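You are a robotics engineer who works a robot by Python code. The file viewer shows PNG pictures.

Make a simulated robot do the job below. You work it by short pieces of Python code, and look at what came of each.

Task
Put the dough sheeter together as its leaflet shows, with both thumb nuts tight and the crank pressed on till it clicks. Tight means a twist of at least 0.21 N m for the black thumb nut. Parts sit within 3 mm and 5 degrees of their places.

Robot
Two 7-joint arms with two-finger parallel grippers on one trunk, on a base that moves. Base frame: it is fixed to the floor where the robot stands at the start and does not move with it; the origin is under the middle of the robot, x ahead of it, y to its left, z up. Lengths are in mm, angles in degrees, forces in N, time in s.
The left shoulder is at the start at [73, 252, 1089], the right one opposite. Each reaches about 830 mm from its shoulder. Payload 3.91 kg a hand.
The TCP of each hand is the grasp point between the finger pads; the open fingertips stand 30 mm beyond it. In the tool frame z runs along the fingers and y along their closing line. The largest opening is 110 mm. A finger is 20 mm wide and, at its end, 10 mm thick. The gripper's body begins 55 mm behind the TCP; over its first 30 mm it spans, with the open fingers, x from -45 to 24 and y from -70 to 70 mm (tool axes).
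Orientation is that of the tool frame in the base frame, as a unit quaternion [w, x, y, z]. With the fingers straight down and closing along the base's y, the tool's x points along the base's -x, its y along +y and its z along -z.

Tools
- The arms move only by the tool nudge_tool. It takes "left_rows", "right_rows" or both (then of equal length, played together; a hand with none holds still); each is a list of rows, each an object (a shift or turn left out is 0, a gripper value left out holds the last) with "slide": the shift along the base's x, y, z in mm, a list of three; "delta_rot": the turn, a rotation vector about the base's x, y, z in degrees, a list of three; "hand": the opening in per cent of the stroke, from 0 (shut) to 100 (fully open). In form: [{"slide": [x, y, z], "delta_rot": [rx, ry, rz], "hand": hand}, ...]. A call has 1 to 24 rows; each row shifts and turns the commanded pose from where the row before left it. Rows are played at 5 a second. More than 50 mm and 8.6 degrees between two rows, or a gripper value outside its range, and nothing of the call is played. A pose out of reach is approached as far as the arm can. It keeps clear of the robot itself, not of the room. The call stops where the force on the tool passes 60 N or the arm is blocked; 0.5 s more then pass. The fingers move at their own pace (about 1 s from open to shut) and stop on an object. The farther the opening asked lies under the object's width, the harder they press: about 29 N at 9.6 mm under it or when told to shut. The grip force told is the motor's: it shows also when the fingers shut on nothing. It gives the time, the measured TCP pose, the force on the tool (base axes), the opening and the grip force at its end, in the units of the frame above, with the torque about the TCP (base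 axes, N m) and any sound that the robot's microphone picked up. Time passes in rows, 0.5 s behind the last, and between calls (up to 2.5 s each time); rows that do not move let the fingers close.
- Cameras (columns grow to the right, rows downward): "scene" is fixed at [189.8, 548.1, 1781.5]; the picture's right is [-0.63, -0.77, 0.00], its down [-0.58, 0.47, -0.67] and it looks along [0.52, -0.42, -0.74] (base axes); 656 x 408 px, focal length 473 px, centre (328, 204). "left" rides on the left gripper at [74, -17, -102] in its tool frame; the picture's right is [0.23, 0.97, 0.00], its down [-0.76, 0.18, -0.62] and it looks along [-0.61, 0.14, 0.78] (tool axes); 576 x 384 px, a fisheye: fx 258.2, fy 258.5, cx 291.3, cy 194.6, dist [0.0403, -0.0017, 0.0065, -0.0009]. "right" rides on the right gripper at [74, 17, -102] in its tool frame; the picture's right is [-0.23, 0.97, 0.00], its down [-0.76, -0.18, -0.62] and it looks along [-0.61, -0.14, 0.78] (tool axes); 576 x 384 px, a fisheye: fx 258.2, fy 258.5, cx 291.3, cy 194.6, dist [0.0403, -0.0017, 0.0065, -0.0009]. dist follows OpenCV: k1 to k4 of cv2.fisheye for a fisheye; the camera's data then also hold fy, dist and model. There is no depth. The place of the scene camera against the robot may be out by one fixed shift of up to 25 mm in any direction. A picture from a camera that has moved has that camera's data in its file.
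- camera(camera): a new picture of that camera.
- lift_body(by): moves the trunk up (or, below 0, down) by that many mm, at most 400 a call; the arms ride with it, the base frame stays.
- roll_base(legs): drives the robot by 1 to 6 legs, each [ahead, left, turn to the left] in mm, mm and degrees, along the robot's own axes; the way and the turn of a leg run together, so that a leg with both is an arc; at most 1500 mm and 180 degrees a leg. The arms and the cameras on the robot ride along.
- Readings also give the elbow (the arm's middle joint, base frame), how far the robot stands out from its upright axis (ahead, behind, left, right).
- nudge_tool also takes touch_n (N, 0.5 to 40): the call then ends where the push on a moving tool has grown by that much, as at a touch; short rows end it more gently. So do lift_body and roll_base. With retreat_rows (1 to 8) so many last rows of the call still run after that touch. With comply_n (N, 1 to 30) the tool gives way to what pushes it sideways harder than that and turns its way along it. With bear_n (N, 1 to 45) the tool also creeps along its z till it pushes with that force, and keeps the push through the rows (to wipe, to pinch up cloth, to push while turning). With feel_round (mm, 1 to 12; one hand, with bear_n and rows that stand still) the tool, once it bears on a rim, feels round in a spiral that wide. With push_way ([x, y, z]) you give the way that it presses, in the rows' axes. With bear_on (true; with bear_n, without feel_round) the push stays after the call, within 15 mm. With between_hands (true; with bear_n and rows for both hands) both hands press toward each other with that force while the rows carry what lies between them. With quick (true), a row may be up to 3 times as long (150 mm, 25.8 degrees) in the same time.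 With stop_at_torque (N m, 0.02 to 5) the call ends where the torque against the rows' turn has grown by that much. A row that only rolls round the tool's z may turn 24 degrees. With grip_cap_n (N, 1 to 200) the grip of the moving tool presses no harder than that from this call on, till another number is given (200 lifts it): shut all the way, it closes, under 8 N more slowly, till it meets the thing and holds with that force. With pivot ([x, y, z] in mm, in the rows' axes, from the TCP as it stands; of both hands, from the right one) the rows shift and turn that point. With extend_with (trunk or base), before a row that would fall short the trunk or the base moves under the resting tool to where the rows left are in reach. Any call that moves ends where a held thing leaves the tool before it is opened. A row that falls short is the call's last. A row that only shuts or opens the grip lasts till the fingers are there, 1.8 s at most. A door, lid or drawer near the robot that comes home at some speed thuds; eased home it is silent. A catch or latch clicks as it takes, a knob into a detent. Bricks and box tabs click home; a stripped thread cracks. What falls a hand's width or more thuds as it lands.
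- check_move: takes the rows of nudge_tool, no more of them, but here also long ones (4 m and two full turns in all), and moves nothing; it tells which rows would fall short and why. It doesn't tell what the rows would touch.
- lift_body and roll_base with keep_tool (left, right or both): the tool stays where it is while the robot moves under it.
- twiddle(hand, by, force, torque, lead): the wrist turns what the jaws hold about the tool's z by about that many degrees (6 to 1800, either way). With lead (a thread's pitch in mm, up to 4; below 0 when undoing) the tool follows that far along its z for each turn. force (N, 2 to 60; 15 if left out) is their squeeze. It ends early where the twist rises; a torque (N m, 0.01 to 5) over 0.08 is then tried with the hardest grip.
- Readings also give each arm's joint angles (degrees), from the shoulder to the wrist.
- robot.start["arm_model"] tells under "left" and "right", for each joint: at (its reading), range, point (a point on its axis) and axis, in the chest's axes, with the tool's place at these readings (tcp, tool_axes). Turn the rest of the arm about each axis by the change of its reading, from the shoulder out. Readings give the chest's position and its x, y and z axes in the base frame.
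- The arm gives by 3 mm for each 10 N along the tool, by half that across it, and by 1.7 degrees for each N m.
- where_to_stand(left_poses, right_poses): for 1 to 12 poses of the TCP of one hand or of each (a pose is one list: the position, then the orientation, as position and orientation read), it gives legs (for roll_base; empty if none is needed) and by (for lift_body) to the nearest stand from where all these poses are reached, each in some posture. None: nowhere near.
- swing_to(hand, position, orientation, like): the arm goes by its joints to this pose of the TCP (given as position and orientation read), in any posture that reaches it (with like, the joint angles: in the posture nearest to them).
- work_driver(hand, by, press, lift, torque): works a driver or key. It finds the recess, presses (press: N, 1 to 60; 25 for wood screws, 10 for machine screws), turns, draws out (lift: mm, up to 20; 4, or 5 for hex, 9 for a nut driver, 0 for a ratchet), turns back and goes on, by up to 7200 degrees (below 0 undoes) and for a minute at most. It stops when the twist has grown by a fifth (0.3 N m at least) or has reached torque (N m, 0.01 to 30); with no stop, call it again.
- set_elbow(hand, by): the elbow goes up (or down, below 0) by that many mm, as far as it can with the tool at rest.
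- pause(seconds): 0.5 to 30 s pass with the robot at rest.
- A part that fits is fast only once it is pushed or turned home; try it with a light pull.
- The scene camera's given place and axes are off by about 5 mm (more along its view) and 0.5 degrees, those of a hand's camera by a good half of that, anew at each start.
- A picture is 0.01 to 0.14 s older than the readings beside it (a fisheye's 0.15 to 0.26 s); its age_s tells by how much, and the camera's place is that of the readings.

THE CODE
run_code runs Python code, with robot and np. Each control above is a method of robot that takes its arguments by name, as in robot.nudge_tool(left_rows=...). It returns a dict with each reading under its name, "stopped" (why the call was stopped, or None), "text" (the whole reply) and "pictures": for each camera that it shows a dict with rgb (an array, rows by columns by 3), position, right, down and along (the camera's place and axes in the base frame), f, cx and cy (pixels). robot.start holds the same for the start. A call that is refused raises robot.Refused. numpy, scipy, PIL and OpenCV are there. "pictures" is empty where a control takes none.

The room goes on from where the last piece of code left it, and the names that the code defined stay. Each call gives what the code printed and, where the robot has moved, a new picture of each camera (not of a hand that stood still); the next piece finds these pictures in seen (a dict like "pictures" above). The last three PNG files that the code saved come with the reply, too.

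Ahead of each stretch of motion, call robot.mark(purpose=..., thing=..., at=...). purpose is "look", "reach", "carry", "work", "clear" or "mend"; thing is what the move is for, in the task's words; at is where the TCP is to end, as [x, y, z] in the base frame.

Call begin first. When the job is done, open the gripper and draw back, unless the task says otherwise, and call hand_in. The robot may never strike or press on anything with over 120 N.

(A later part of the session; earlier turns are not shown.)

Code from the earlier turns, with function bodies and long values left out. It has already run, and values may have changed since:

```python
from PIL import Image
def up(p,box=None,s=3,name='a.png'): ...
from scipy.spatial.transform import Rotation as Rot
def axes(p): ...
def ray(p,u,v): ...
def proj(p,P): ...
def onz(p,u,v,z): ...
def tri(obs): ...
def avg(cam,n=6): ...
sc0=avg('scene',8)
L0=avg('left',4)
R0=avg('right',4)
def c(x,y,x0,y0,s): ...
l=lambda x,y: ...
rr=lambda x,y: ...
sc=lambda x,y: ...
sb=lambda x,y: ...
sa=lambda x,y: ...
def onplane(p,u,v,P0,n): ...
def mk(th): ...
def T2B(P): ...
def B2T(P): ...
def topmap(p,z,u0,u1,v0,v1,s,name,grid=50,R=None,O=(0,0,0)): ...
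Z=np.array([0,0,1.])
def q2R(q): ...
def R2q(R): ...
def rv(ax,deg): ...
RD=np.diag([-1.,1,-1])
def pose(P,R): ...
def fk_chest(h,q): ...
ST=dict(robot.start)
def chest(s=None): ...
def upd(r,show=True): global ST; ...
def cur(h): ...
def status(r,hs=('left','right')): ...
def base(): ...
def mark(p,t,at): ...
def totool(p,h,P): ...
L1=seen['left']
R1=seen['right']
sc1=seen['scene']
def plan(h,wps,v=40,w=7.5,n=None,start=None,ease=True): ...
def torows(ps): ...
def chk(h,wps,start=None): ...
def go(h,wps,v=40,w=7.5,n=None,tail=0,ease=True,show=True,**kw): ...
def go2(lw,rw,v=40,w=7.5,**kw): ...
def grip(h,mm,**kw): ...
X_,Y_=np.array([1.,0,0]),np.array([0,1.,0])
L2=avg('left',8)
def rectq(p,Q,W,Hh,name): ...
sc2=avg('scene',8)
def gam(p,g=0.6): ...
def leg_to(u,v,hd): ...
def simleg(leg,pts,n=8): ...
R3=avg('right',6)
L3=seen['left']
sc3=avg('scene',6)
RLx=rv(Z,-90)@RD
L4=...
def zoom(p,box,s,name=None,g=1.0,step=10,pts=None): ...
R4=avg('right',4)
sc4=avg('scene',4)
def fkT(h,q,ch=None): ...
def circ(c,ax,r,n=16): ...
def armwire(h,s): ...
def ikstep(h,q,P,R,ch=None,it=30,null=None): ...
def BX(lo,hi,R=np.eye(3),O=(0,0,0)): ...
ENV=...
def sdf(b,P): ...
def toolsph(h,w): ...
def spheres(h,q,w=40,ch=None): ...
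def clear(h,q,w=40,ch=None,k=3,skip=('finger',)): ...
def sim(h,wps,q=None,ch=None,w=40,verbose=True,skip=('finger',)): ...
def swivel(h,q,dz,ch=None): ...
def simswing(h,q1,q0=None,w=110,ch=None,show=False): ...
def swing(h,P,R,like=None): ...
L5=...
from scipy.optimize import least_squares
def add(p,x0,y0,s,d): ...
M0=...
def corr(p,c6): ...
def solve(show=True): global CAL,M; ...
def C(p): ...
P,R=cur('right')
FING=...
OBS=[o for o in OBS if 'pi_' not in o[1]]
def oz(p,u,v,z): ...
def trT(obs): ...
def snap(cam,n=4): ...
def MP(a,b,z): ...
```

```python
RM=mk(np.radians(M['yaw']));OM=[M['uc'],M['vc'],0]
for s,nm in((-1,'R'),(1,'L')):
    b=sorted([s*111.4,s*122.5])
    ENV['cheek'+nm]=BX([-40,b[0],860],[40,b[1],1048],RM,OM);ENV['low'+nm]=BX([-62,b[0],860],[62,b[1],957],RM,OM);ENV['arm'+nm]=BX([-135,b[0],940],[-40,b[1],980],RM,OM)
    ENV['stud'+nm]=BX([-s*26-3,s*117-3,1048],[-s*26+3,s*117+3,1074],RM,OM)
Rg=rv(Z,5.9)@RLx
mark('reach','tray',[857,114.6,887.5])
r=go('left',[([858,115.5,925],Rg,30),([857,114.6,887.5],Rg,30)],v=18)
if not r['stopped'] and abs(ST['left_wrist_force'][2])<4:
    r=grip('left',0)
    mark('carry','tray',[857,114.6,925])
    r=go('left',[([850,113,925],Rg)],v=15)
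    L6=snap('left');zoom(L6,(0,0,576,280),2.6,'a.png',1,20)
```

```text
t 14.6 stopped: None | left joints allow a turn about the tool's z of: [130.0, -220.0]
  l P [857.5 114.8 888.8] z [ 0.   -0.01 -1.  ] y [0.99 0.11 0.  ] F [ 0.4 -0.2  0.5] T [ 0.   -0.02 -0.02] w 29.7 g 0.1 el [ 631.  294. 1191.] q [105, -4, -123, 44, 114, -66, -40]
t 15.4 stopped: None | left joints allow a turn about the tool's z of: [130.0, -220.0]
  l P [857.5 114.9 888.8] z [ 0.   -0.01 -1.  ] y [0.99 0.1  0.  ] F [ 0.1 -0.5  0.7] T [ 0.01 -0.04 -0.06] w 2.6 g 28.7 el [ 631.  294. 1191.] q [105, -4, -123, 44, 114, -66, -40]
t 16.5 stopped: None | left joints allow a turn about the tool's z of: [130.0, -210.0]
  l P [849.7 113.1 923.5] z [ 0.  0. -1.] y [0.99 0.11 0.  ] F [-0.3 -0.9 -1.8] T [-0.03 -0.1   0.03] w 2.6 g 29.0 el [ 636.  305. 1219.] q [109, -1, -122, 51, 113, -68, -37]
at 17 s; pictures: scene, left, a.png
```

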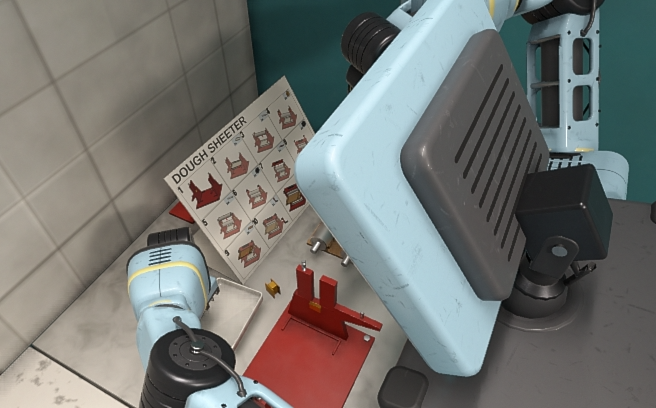

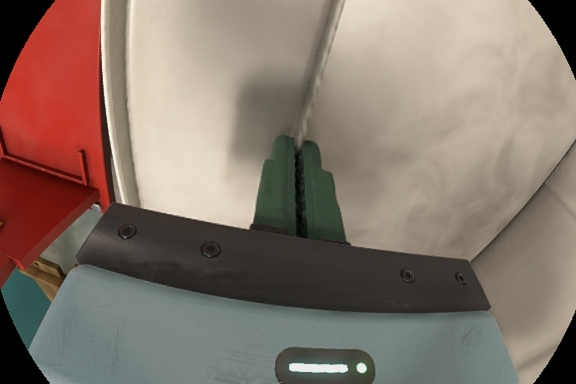

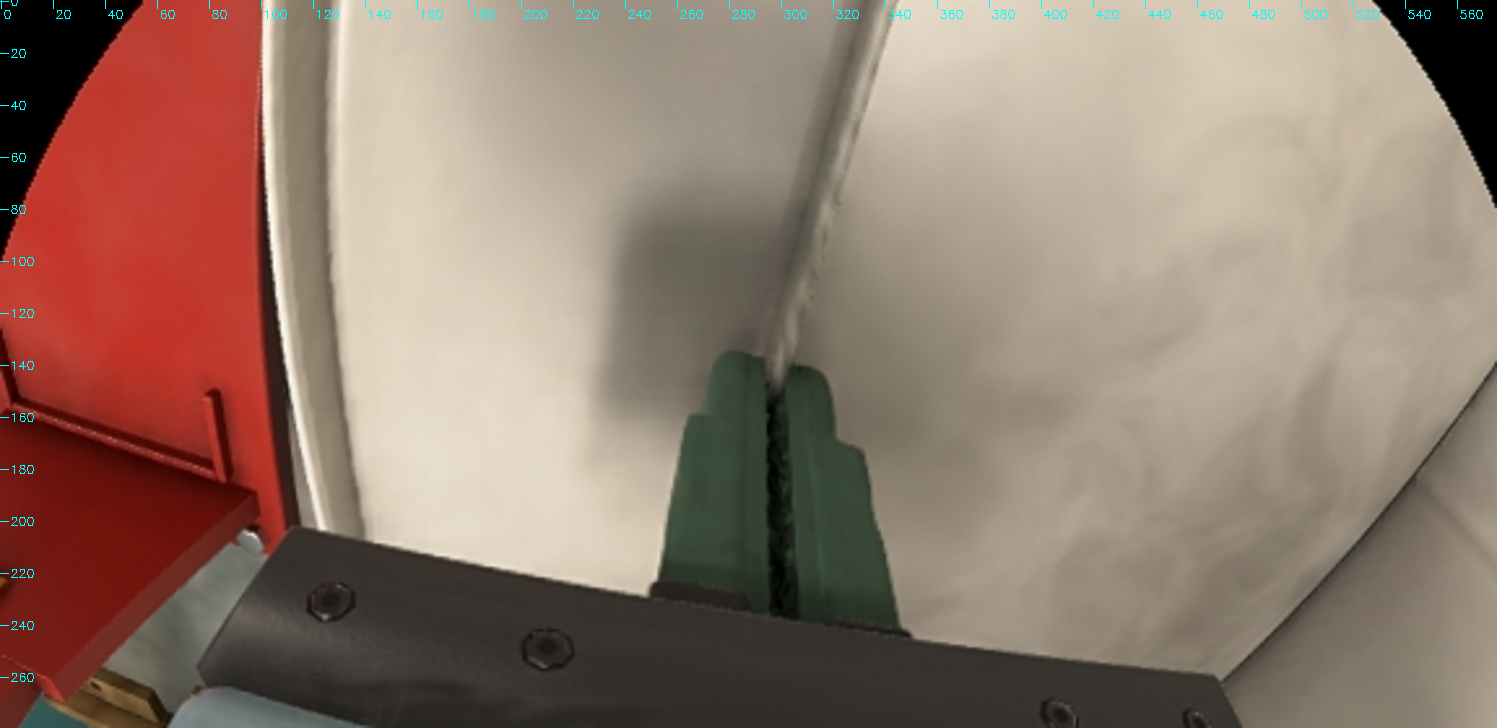

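```python
sc6=snap('scene');R6=snap('right')
P,R=cur('left')
def rect(x0,x1,y0,y1,z): return np.array([[x0,y0,z],[x1,y0,z],[x1,y1,z],[x0,y1,z],[x0,y0,z]],float)
trayT=rect(14.7-99,14.7+99,-108,0,17.8)
W=[P+trayT@R.T]
a=zoom(L6,(60,0,380,240),4,'a.png',1,20,W)
zoom(sc6,(190,260,290,360),9,'b.png',1,10,W)
zoom(R6,(340,80,470,190),9,'c.png',1.5,10,W)
Rp=RM@RLx
Pt=MP(54,-14.7,888.8+10.5)
q=sim('left',[(MP(170,-14.7,922),Rp),(Pt+[0,0,18],Rp),(Pt,Rp)],w=3)
```

```text
l [795.0, 109.0, 922.0] q [114, 3, -124, 71, 110, -62, -29] err 0.0 el [634.0, 335.0, 1246.0] path (82, 'box', 'leaf') end [(84, 'fore', 'cheekL'), (90, 'body', 'lowR')]
l [679.0, 108.0, 917.0] q [122, 6, -128, 100, 102, -53, -5] err 0.0 el [628.0, 352.0, 1288.0] path (21, 'cam', 'cheekL') end [(21, 'cam', 'cheekL'), (48, 'box', 'cheekR')]
l [679.0, 108.0, 899.0] q [120, 5, -129, 98, 100, -51, -4] err 0.1 el [630.0, 348.0, 1277.0] path (21, 'cam', 'cheekL') end [(21, 'cam', 'cheekL'), (48, 'box', 'cheekR')]
at 17 s; pictures: a.png, b.png, c.png
```

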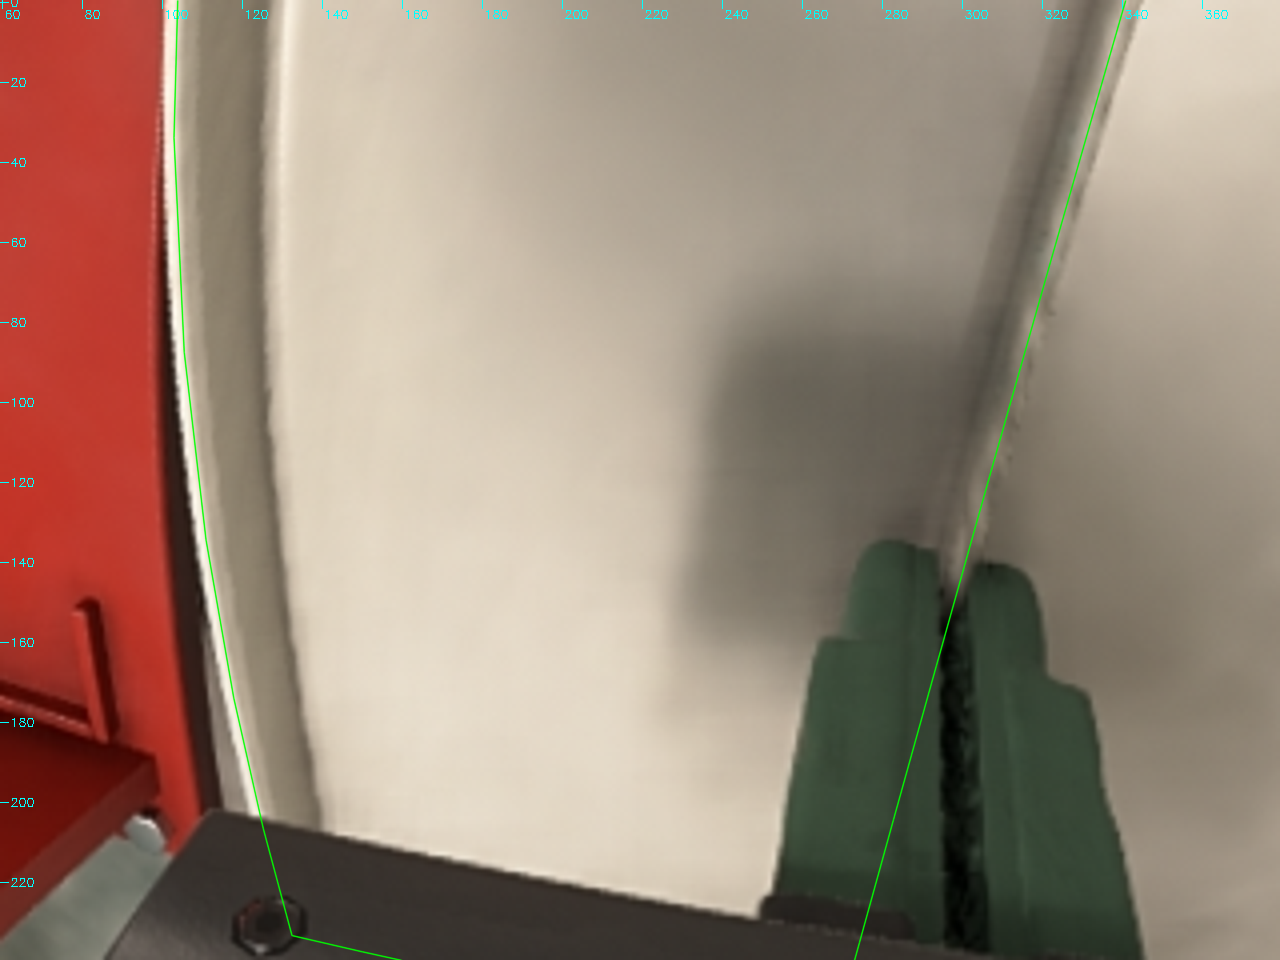

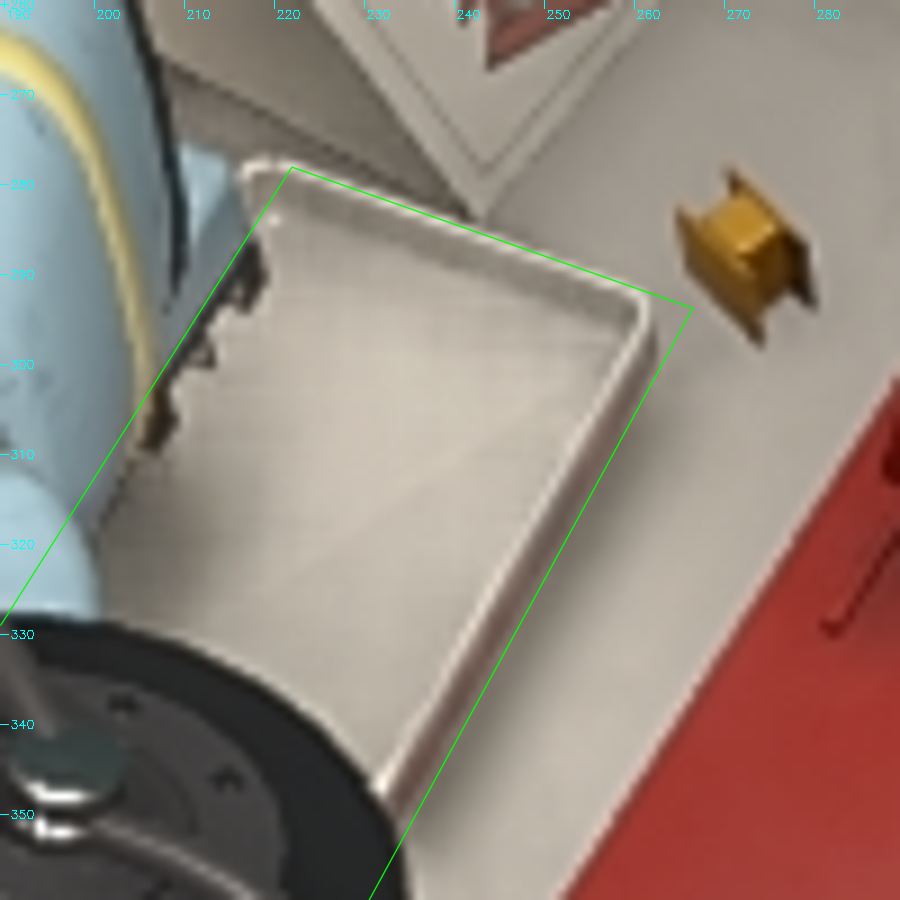

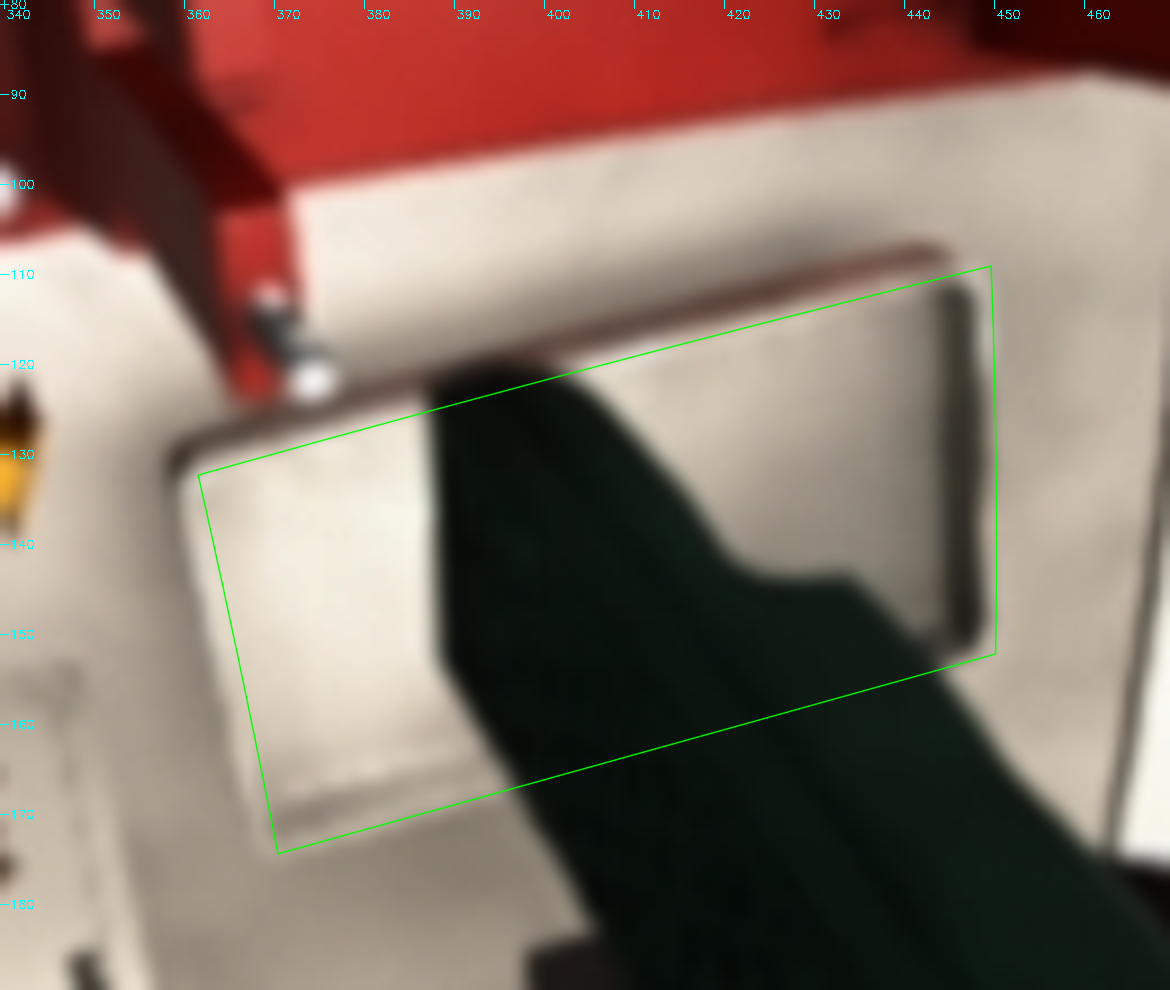

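```python
_zoom=zoom
def zoom(p,*a,**k): return _zoom(C(p),*a,**k)
mark('carry','tray',Pt)
r=go('left',[(MP(195,-14.7,924),Rp),(Pt+[0,0,20],Rp),(Pt+[0,0,12],Rp)],v=25,w=3)
L7=snap('left');R7=snap('right');sc7=snap('scene')
P,R=cur('left');print(P-Pt)
ribs=[np.array([MP(57.7,s*70.7,866.8),MP(57.7,s*102.6,866.8),MP(-57.7,s*102.6,866.8),MP(-57.7,s*70.7,866.8)]) for s in(-1,1)]
W=[P+trayT@R.T]+ribs
zoom(L7,(60,0,420,260),4,'a.png',1,20,W)
zoom(sc7,(220,270,380,408),7,'b.png',1,10,W)
zoom(R7,(330,0,480,120),8,'c.png',1,10,W)
```

```text
t 18.9 stopped: None | left joints allow a turn about the tool's z of: [160.0, -190.0]
  l P [679.5 106.9 913.3] z [-0.01  0.   -1.  ] y [ 1.    0.01 -0.01] F [-0.1 -0.6 -1.9] T [ 0.01 -0.09  0.02] w 2.6 g 29.0 el [ 629.  352. 1280.] q [121, 6, -128, 99, 101, -53, -5]
[ 0.17 -0.93 14.  ]
at 19 s; pictures: scene, left, a.png, b.png, c.png
```

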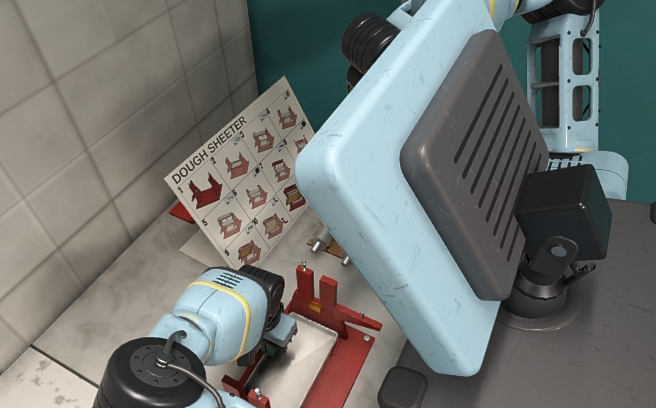

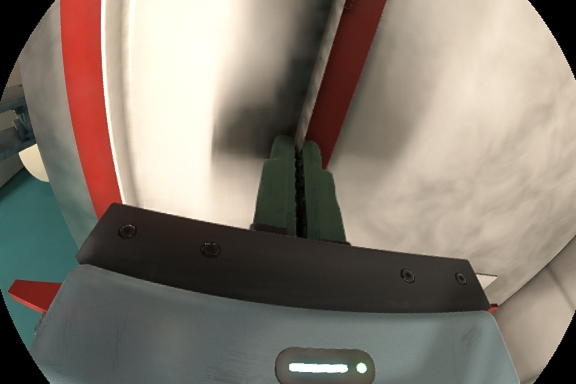

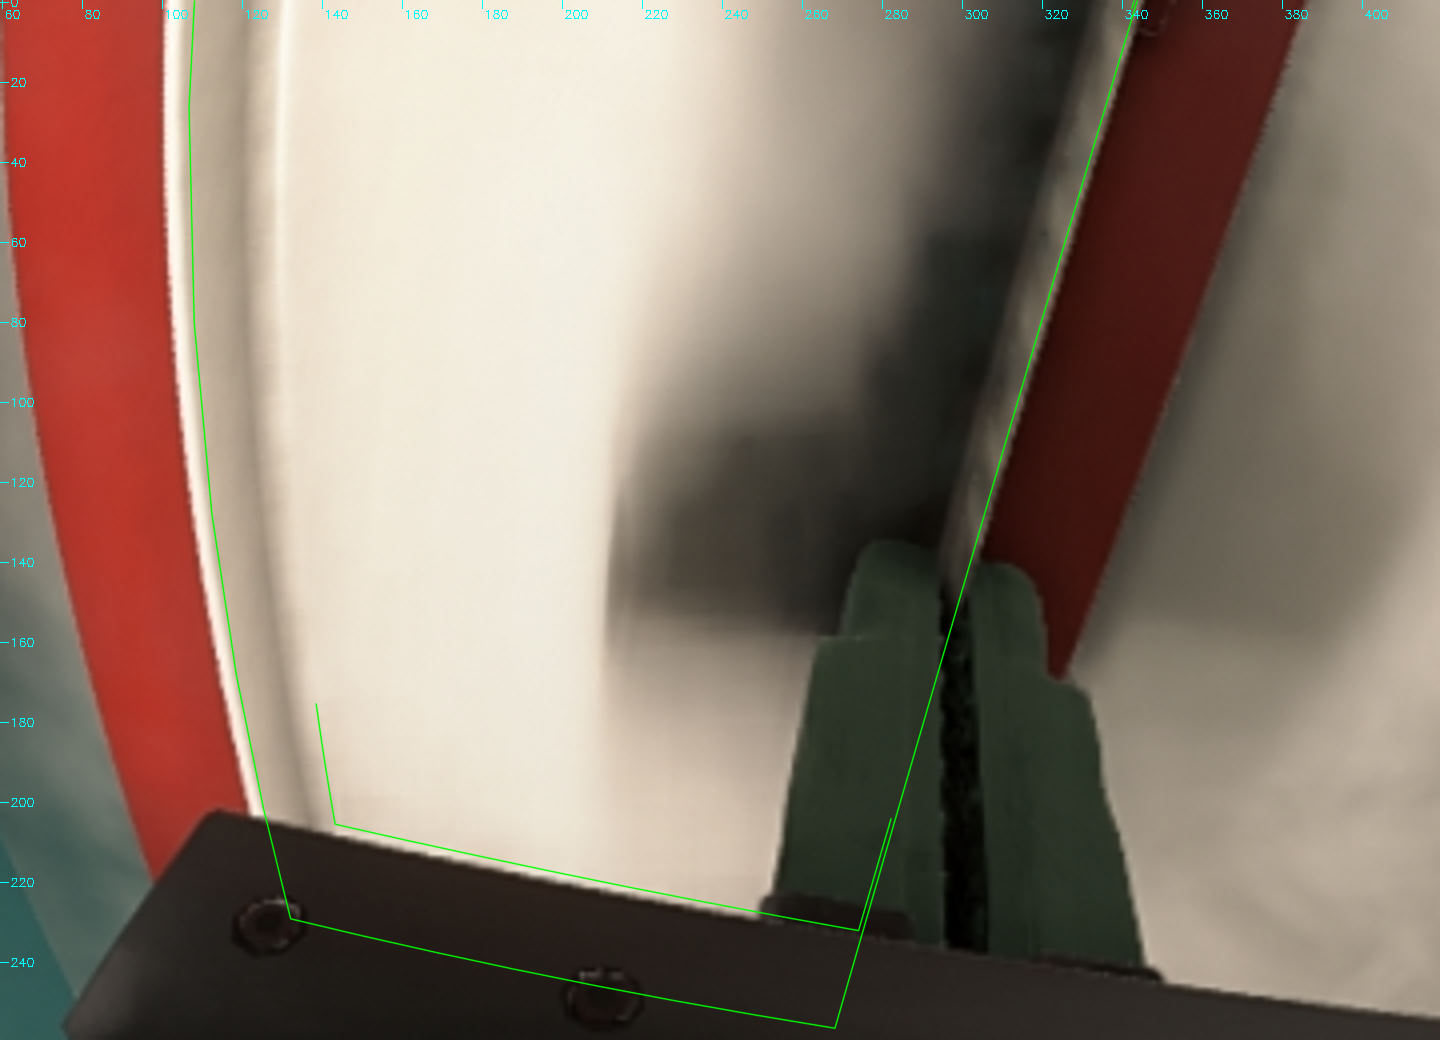

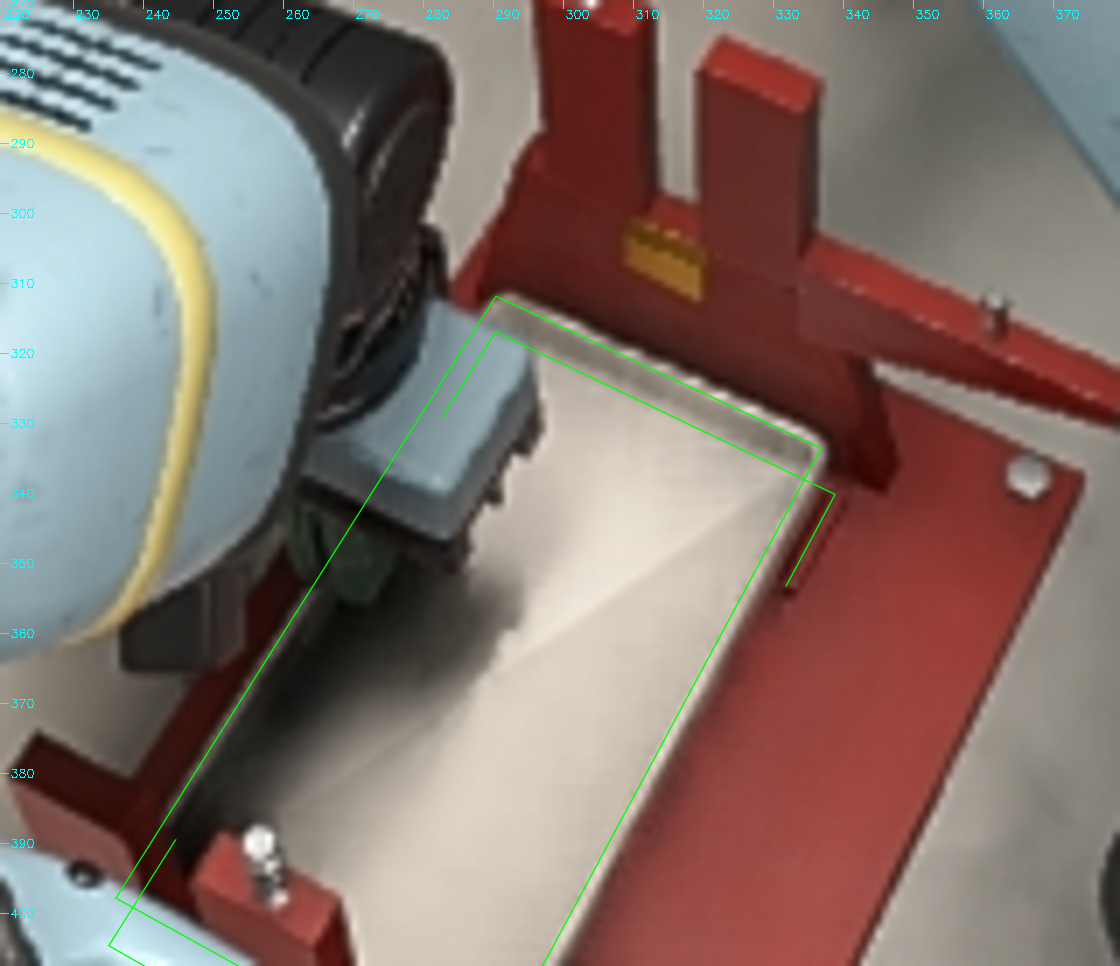

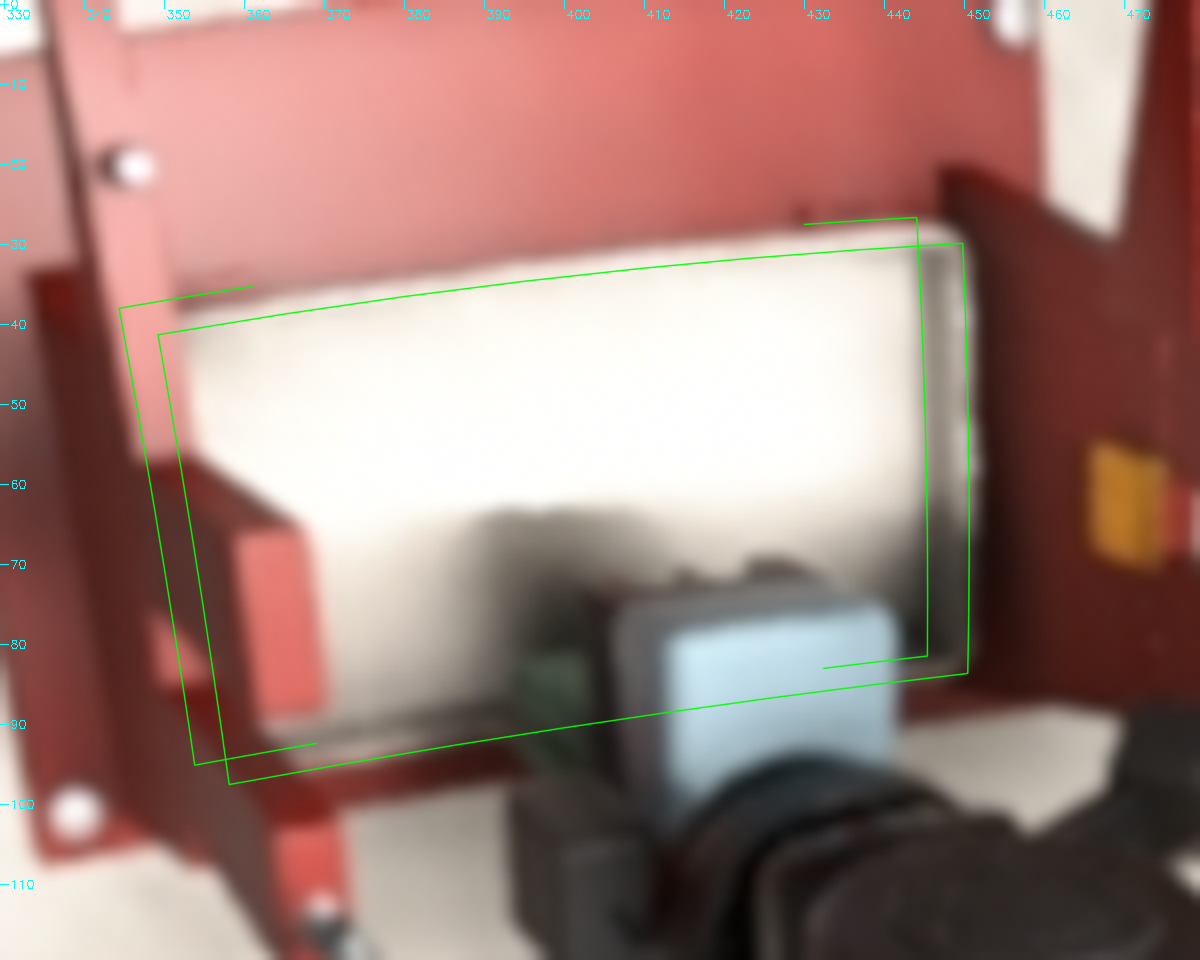

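```python
r=go('left',[(Pt+[0,-.3,-4],Rp)],v=3,ease=False,touch_n=4)
print(cur('left')[0]-Pt)
```

```text
t 20.4 stopped: stopped in row 5 (left hand): the force on the tool changed by as much as was asked; the commanded pose now lies on the row's line, as far along as the tool got | left joints allow a turn about the tool's z of: [160.0, -190.0] / stopped in row 5 (left hand): the force on the tool changed by as much as was asked; the commanded pose now lies on the row's line, as far along as the tool got
  l P [680.4 108.3 905.8] z [ 0. -0. -1.] y [1. 0. 0.] F [-0.4  0.7 -2.8] T [ 0.01 -0.11  0.  ] w 2.6 g 29.2 el [ 628.  353. 1280.] q [120, 6, -128, 99, 100, -53, -4]
[0.99 0.46 6.5 ]
at 20 s; pictures: scene, left
```

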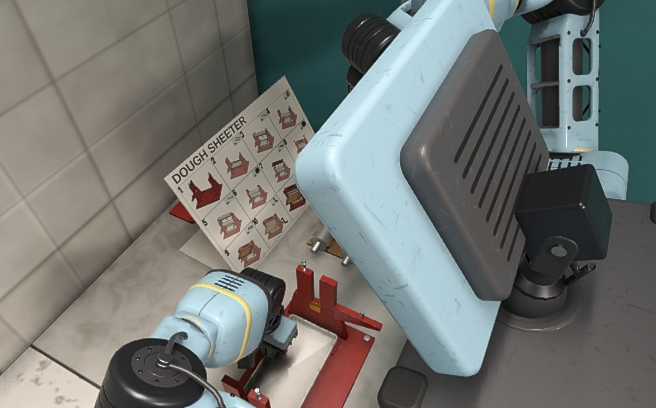

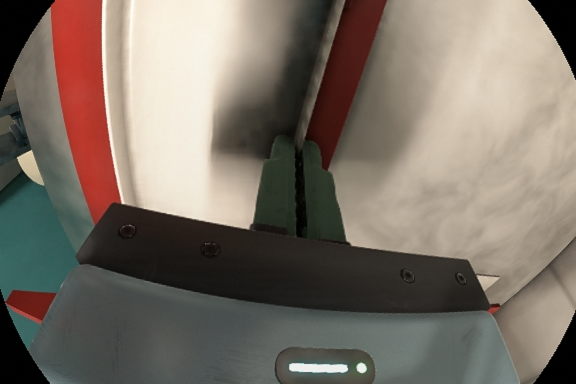

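```python
L8=snap('left',6);R8=snap('right',6);sc8=snap('scene',6)
P,R=cur('left')
ribo=[np.array([MP(57.7,s*102.6,866.8),MP(57.7,s*70.7,866.8),MP(61,s*70.7,866.8),MP(61,s*102.6,866.8)]) for s in(-1,1)]
plate=[np.array([MP(78.6,-144.8,861.6),MP(78.6,144.8,861.6)]),np.array([MP(-120,-144.8,861.6),MP(-120,144.8,861.6)])]
a=zoom(L8,(310,0,400,60),8,None,.5,10,ribo+plate);b=zoom(L8,(310,0,400,60),8,None,.5,10);c_=zoom(L7,(310,0,400,60),8,None,.5,10,ribo+plate);d=zoom(L7,(310,0,400,60),8,None,.5,10)
Image.fromarray(np.vstack([np.hstack([a,b]),np.hstack([c_,d])])).save('a.png')
zoom(sc8,(270,295,360,375),12,'b.png',.8,10)
zoom(R8,(335,10,470,110),10,'c.png',1.3,10)
```

```text
at 20 s; pictures: a.png, b.png, c.png
```

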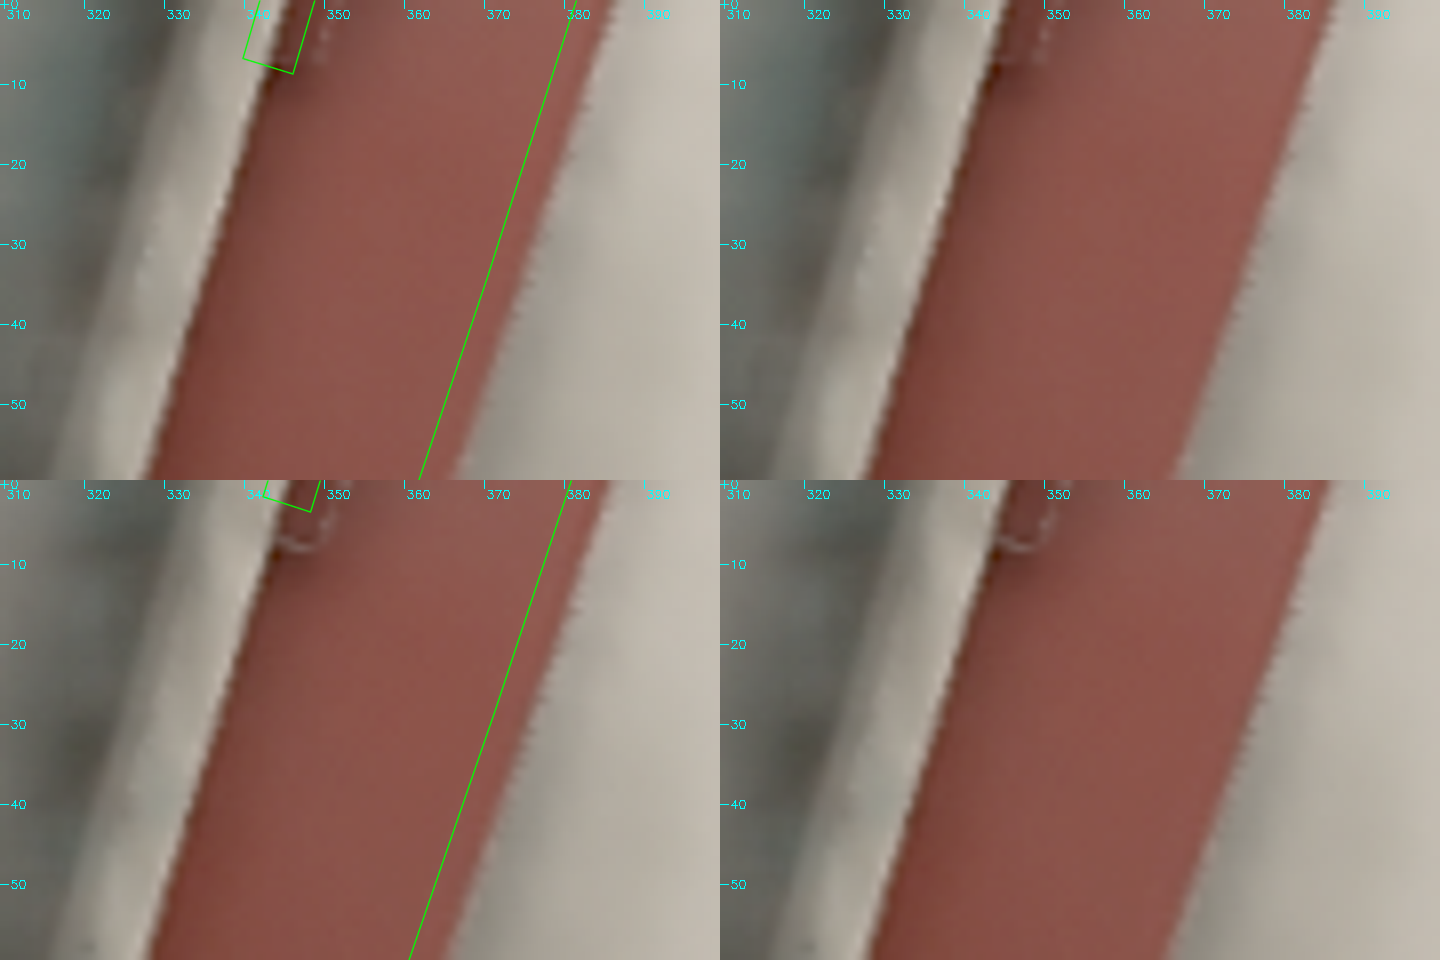

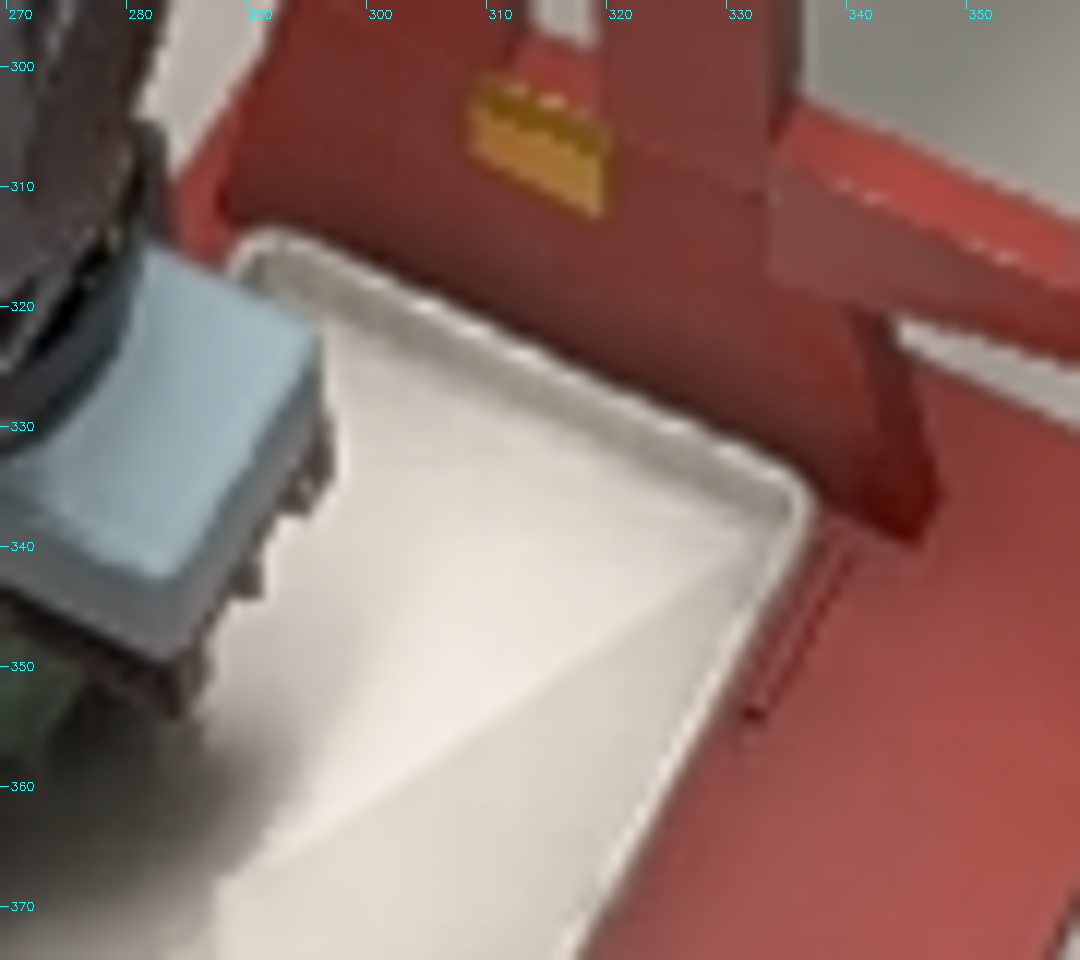

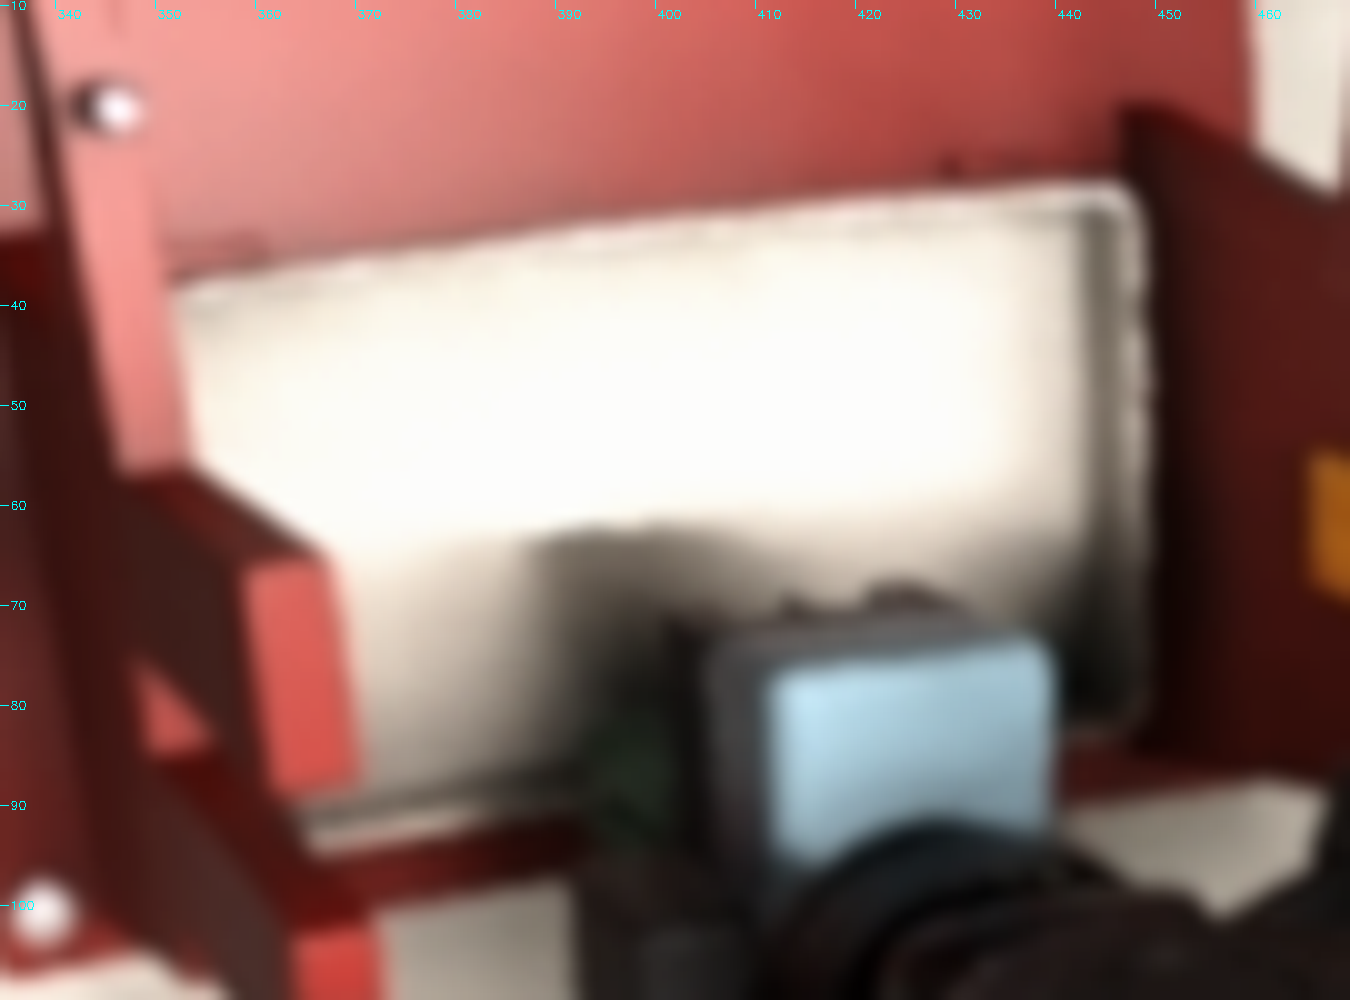

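```python
def zp(x0,y0,s,L): return [(x/s+x0-.5,y/s+y0-.5) for x,y in L]
def align(p,x0,y0,s,d,sg=(1,1,1,.4,.4,.4)):
    X=np.array([MP(*eval(k,{},M)) for k in d]);uv=np.array(zp(x0,y0,s,d.values()))
    f=lambda x:np.r_[((proj(corr(p,CAL[p['cam']]+x),T2B(X))-uv)/.4).ravel(),x/np.array(sg)]
    s_=least_squares(f,np.zeros(6),loss='soft_l1');p['adj']=s_.x;print('align',s_.x,'rms',np.sqrt((s_.fun[:-6]**2).mean())*.4)
def C(p): return corr(p,CAL[p['cam']]+p.get('adj',0))
align(R8,335,10,10,{'pt,-bm,zpt':(118,108),'b1,-bb,zb':(42,915),'-ab,bi,zp':(1118,103),'-po,-bo,zt':(245,568),'-po,-bi,zt':(328,560),'-sl,-bo,zt':(275,797),'-sl,-bi,zt':(360,790),'sl,-bo,zt':(296,932),'sl,-bi,zt':(375,922)})
align(sc8,270,295,12,{'ab,-bi,zp':(217,212),'-ab,-bi,zp':(918,548)},(.5,.5,.5,.1,.1,.1))
def toM(P): return (np.asarray(P)-OM)@RM
for z in (886,888,890):
    print(z,'sc right b',[round(toM(oz(sc8,*uv,z))[1],1) for uv in zp(270,295,12,[(300,240),(430,305),(600,388),(770,472)])],'near a',[round(toM(oz(sc8,*uv,z))[0],1) for uv in zp(270,295,12,[(785,545),(715,675),(640,820),(575,945),(235,268)])])
    print(z,'R left b',[round(toM(oz(R8,*uv,z))[1],1) for uv in zp(335,10,10,[(1128,250),(1135,400),(1138,550)])],'a',[round(toM(oz(R8,*uv,z))[0],1) for uv in zp(335,10,10,[(220,288),(400,262),(700,218),(1000,195),(350,842),(450,825)])])
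```

```text
align [-0.48 -0.1   0.08  0.    0.07 -0.1 ] rms 0.2972811458642945
align [-0.02  0.02  0.02  0.01  0.01  0.  ] rms 0.19777606080263999
886 sc right b [np.float64(-102.5), np.float64(-101.9), np.float64(-101.6), np.float64(-101.1)] near a [np.float64(-54.4), np.float64(-54.4), np.float64(-54.9), np.float64(-55.3), np.float64(53.8)]
886 R left b [np.float64(97.4), np.float64(97.7), np.float64(97.8)] a [np.float64(-55.5), np.float64(-55.2), np.float64(-56.5), np.float64(-55.9), np.float64(54.1), np.float64(54.1)]
888 sc right b [np.float64(-101.5), np.float64(-101.0), np.float64(-100.7), np.float64(-100.2)] near a [np.float64(-54.8), np.float64(-54.8), np.float64(-55.3), np.float64(-55.7), np.float64(53.1)]
888 R left b [np.float64(96.2), np.float64(96.5), np.float64(96.6)] a [np.float64(-55.7), np.float64(-55.4), np.float64(-56.7), np.float64(-56.1), np.float64(53.4), np.float64(53.4)]
890 sc right b [np.float64(-100.6), np.float64(-100.1), np.float64(-99.8), np.float64(-99.3)] near a [np.float64(-55.2), np.float64(-55.3), np.float64(-55.7), np.float64(-56.1), np.float64(52.5)]
890 R left b [np.float64(95.0), np.float64(95.3), np.float64(95.4)] a [np.float64(-55.9), np.float64(-55.7), np.float64(-57.0), np.float64(-56.4), np.float64(52.7), np.float64(52.7)]
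at 20 s; pictures: none, as the robot has not moved
```

```python
def rel(h,steps,show=True,**kw):
    rows=[]
    for s in steps:
        row={'slide':[float(x) for x in T2B(s[:3])]}
        if len(s)>3 and s[3] is not None: row['hand']=float(s[3]/1.1)
        if len(s)>4: row['delta_rot']=[float(x) for x in T2B(s[4])]
        rows.append(row)
    r=upd(robot.nudge_tool(**{h+'_rows':rows},**kw),False)
    if show: status(r,(h,))
    return r
r=rel('left',[(.6,2.3,0),(0,0,-1)]+[(0,0,-2)]*6,touch_n=4)
print(cur('left')[0]-Pt)
```

```text
t 22.3 stopped: stopped in row 7 (left hand): the force on the tool changed by as much as was asked; the commanded pose now lies on the row's line, as far along as the tool got | left joints allow a turn about the tool's z of: [160.0, -180.0] / stopped in row 7 (left hand): the force on the tool changed by as much as was asked; the commanded pose now lies on the row's line, as far along as the tool got
  l P [679.2 110.3 900.4] z [ 0.    0.01 -1.  ] y [1. 0. 0.] F [-0.   0.2 -1.3] T [-0.03 -0.04  0.  ] w 2.6 g 29.2 el [ 632.  353. 1275.] q [119, 6, -128, 99, 99, -53, -4]
[-0.2  2.5  1.1]
at 22 s; pictures: scene, left
```

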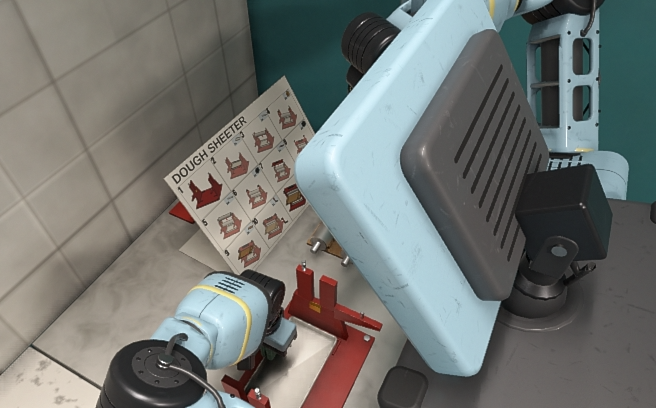

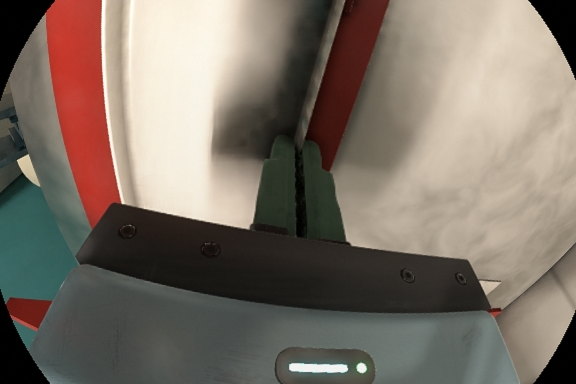

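```python
pts=zp(130,0,8,[(315,605),(486,668),(241,763),(427,823),(231,818),(412,873),(282,780),(368,805),(362,852),(279,828)])
b0,b1=oz(L4,*pts[0],851),oz(L4,*pts[1],851);print(b0,b1,np.linalg.norm(b1-b0),np.degrees(np.arctan2(*(b1-b0)[[1,0]])))
for z in (880,882,884): print(z,[oz(L4,*p,z)[:2].round(1) for p in pts[2:]])
print(trT([(L4,*pts[3]),(sc3,*zp(215,250,8,[(403,268)])[0]),(L1,*zp(295,85,7,[(181,980)])[0]),(R3,*zp(310,0,7,[(220,982)])[0])]))
print(trT([(L4,*pts[5]),(sc3,*zp(215,250,8,[(449,232)])[0]),(L1,*zp(295,85,7,[(128,975)])[0]),(R3,*zp(310,0,7,[(166,976)])[0])]))
ims=[topmap(C(p),882,730,795,-55,10,7,None,10) for p in (L4,L1,R3,sc3)]
Image.fromarray(np.vstack([np.hstack(ims[:2]),np.hstack(ims[2:])])).save('a.png')
P,R=cur('left')
for yaw in (-14,-194):
  for tilt in (0,10):
    print(yaw,tilt)
    Rb=rv(Z,-14)@rv(Y_,tilt)@rv(Z,yaw+14)@RD
    q=sim('left',[(P+[0,0,35],R),([780,100,960],R),([762,-22,975],Rb),([762,-22,897],Rb)],w=45)
```

```text
[744.75  -7.98 851.  ] [772.01 -18.39 851.  ] 29.18348807751499 -20.888645876242297
880 [array([742.6, -11.6]), array([771.5, -21. ]), array([736.5, -27.3]), array([766.1, -36. ]), array([748.7, -14.7]), array([762.3, -18.3]), array([758.3, -31.9]), array([744.7, -28.3])]
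882 [array([744.2,  -8.6]), array([772.8, -17.9]), array([738.2, -24.1]), array([767.4, -32.7]), array([750.2, -11.7]), array([763.6, -15.3]), array([759.7, -28.7]), array([746.3, -25.2])]
884 [array([745.8,  -5.7]), array([774. , -14.8]), array([739.8, -21. ]), array([768.7, -29.5]), array([751.7,  -8.7]), array([765. , -12.3]), array([761.1, -25.5]), array([747.9, -22. ])]
(array([772.1, -20.8, 879.7]), [0.6, 1.1, 0.2, 0.9])
(array([766.8, -36.9, 879.5]), [1.0, 1.3, 0.6, 0.7])
-14 0
l [679.0, 110.0, 935.0] q [123, 8, -126, 101, 102, -55, -5] err 0.2 el [626.0, 360.0, 1297.0] path (19, 'cam', 'cheekL') end [(19, 'cam', 'cheekL'), (50, 'box', 'cheekR')]
l [780.0, 100.0, 960.0] q [119, 4, -121, 76, 111, -65, -26] err 0.0 el [631.0, 339.0, 1273.0] path (21, 'cam', 'cheekL') end [(84, 'body', 'cheekR'), (90, 'cam', 'cheekL')]
l [762.0, -22.0, 975.0] q [120, -16, -125, 58, 124, -66, 49] err 0.1 el [609.0, 223.0, 1273.0] path (5, 'cam', 'studR') end [(13, 'cam', 'studR'), (26, 'cam', 'cheekR')]
l [762.0, -22.0, 897.0] q [110, -19, -130, 52, 121, -62, 48] err 0.2 el [608.0, 210.0, 1220.0] path (1, 'cam', 'cheekR') end [(1, 'cam', 'cheekR'), (27, 'cam', 'studR')]
-14 10
l [679.0, 110.0, 935.0] q [123, 8, -126, 101, 102, -55, -5] err 0.2 el [626.0, 360.0, 1297.0] path (19, 'cam', 'cheekL') end [(19, 'cam', 'cheekL'), (50, 'box', 'cheekR')]
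l [780.0, 100.0, 960.0] q [119, 4, -121, 76, 111, -65, -26] err 0.0 el [631.0, 339.0, 1273.0] path (21, 'cam', 'cheekL') end [(84, 'body', 'cheekR'), (90, 'cam', 'cheekL')]
l [762.0, -22.0, 975.0] q [114, -21, -124, 41, 130, -80, 39] err 0.1 el [602.0, 199.0, 1239.0] path (27, 'cam', 'studR') end [(35, 'cam', 'studR'), (45, 'cam', 'cheekR')]
l [762.0, -22.0, 897.0] q [101, -23, -121, 32, 119, -79, 37] err 0.2 el [593.0, 186.0, 1174.0] path (18, 'cam', 'cheekR') end [(18, 'cam', 'cheekR'), (34, 'cam', 'studR')]
-194 0
l [679.0, 110.0, 935.0] q [123, 8, -126, 101, 102, -55, -5] err 0.2 el [626.0, 360.0, 1297.0] path (19, 'cam', 'cheekL') end [(19, 'cam', 'cheekL'), (50, 'box', 'cheekR')]
l [780.0, 100.0, 960.0] q [119, 4, -121, 76, 111, -65, -26] err 0.0 el [631.0, 339.0, 1273.0] path (21, 'cam', 'cheekL') end [(84, 'body', 'cheekR'), (90, 'cam', 'cheekL')]
l [762.0, -22.0, 975.0] q [111, -12, -110, 58, 106, -75, -127] err 0.0 el [620.0, 243.0, 1236.0] path (49, 'box', 'cheekR') end [(51, 'box', 'cheekR'), (62, 'box', 'studR')]
l [762.0, -22.0, 897.0] q [103, -15, -114, 52, 102, -70, -129] err 0.2 el [614.0, 230.0, 1188.0] path (30, 'box', 'lowR') end [(30, 'box', 'lowR'), (35, 'fore', 'studR')]
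-194 10
l [679.0, 110.0, 935.0] q [123, 8, -126, 101, 102, -55, -5] err 0.2 el [626.0, 360.0, 1297.0] path (19, 'cam', 'cheekL') end [(19, 'cam', 'cheekL'), (50, 'box', 'cheekR')]
l [780.0, 100.0, 960.0] q [119, 4, -121, 76, 111, -65, -26] err 0.0 el [631.0, 339.0, 1273.0] path (21, 'cam', 'cheekL') end [(84, 'body', 'cheekR'), (90, 'cam', 'cheekL')]
l [762.0, -22.0, 975.0] q [107, -18, -108, 41, 111, -86, -137] err 0.1 el [608.0, 211.0, 1214.0] path (56, 'cam', 'leaf') end [(56, 'cam', 'leaf'), (62, 'box', 'cheekR')]
l [762.0, -22.0, 897.0] q [98, -22, -112, 32, 108, -82, -142] err 0.2 el [594.0, 191.0, 1164.0] path (18, 'cam', 'leaf') end [(18, 'cam', 'leaf'), (34, 'elbow', 'studL')]
at 22 s; pictures: a.png
```

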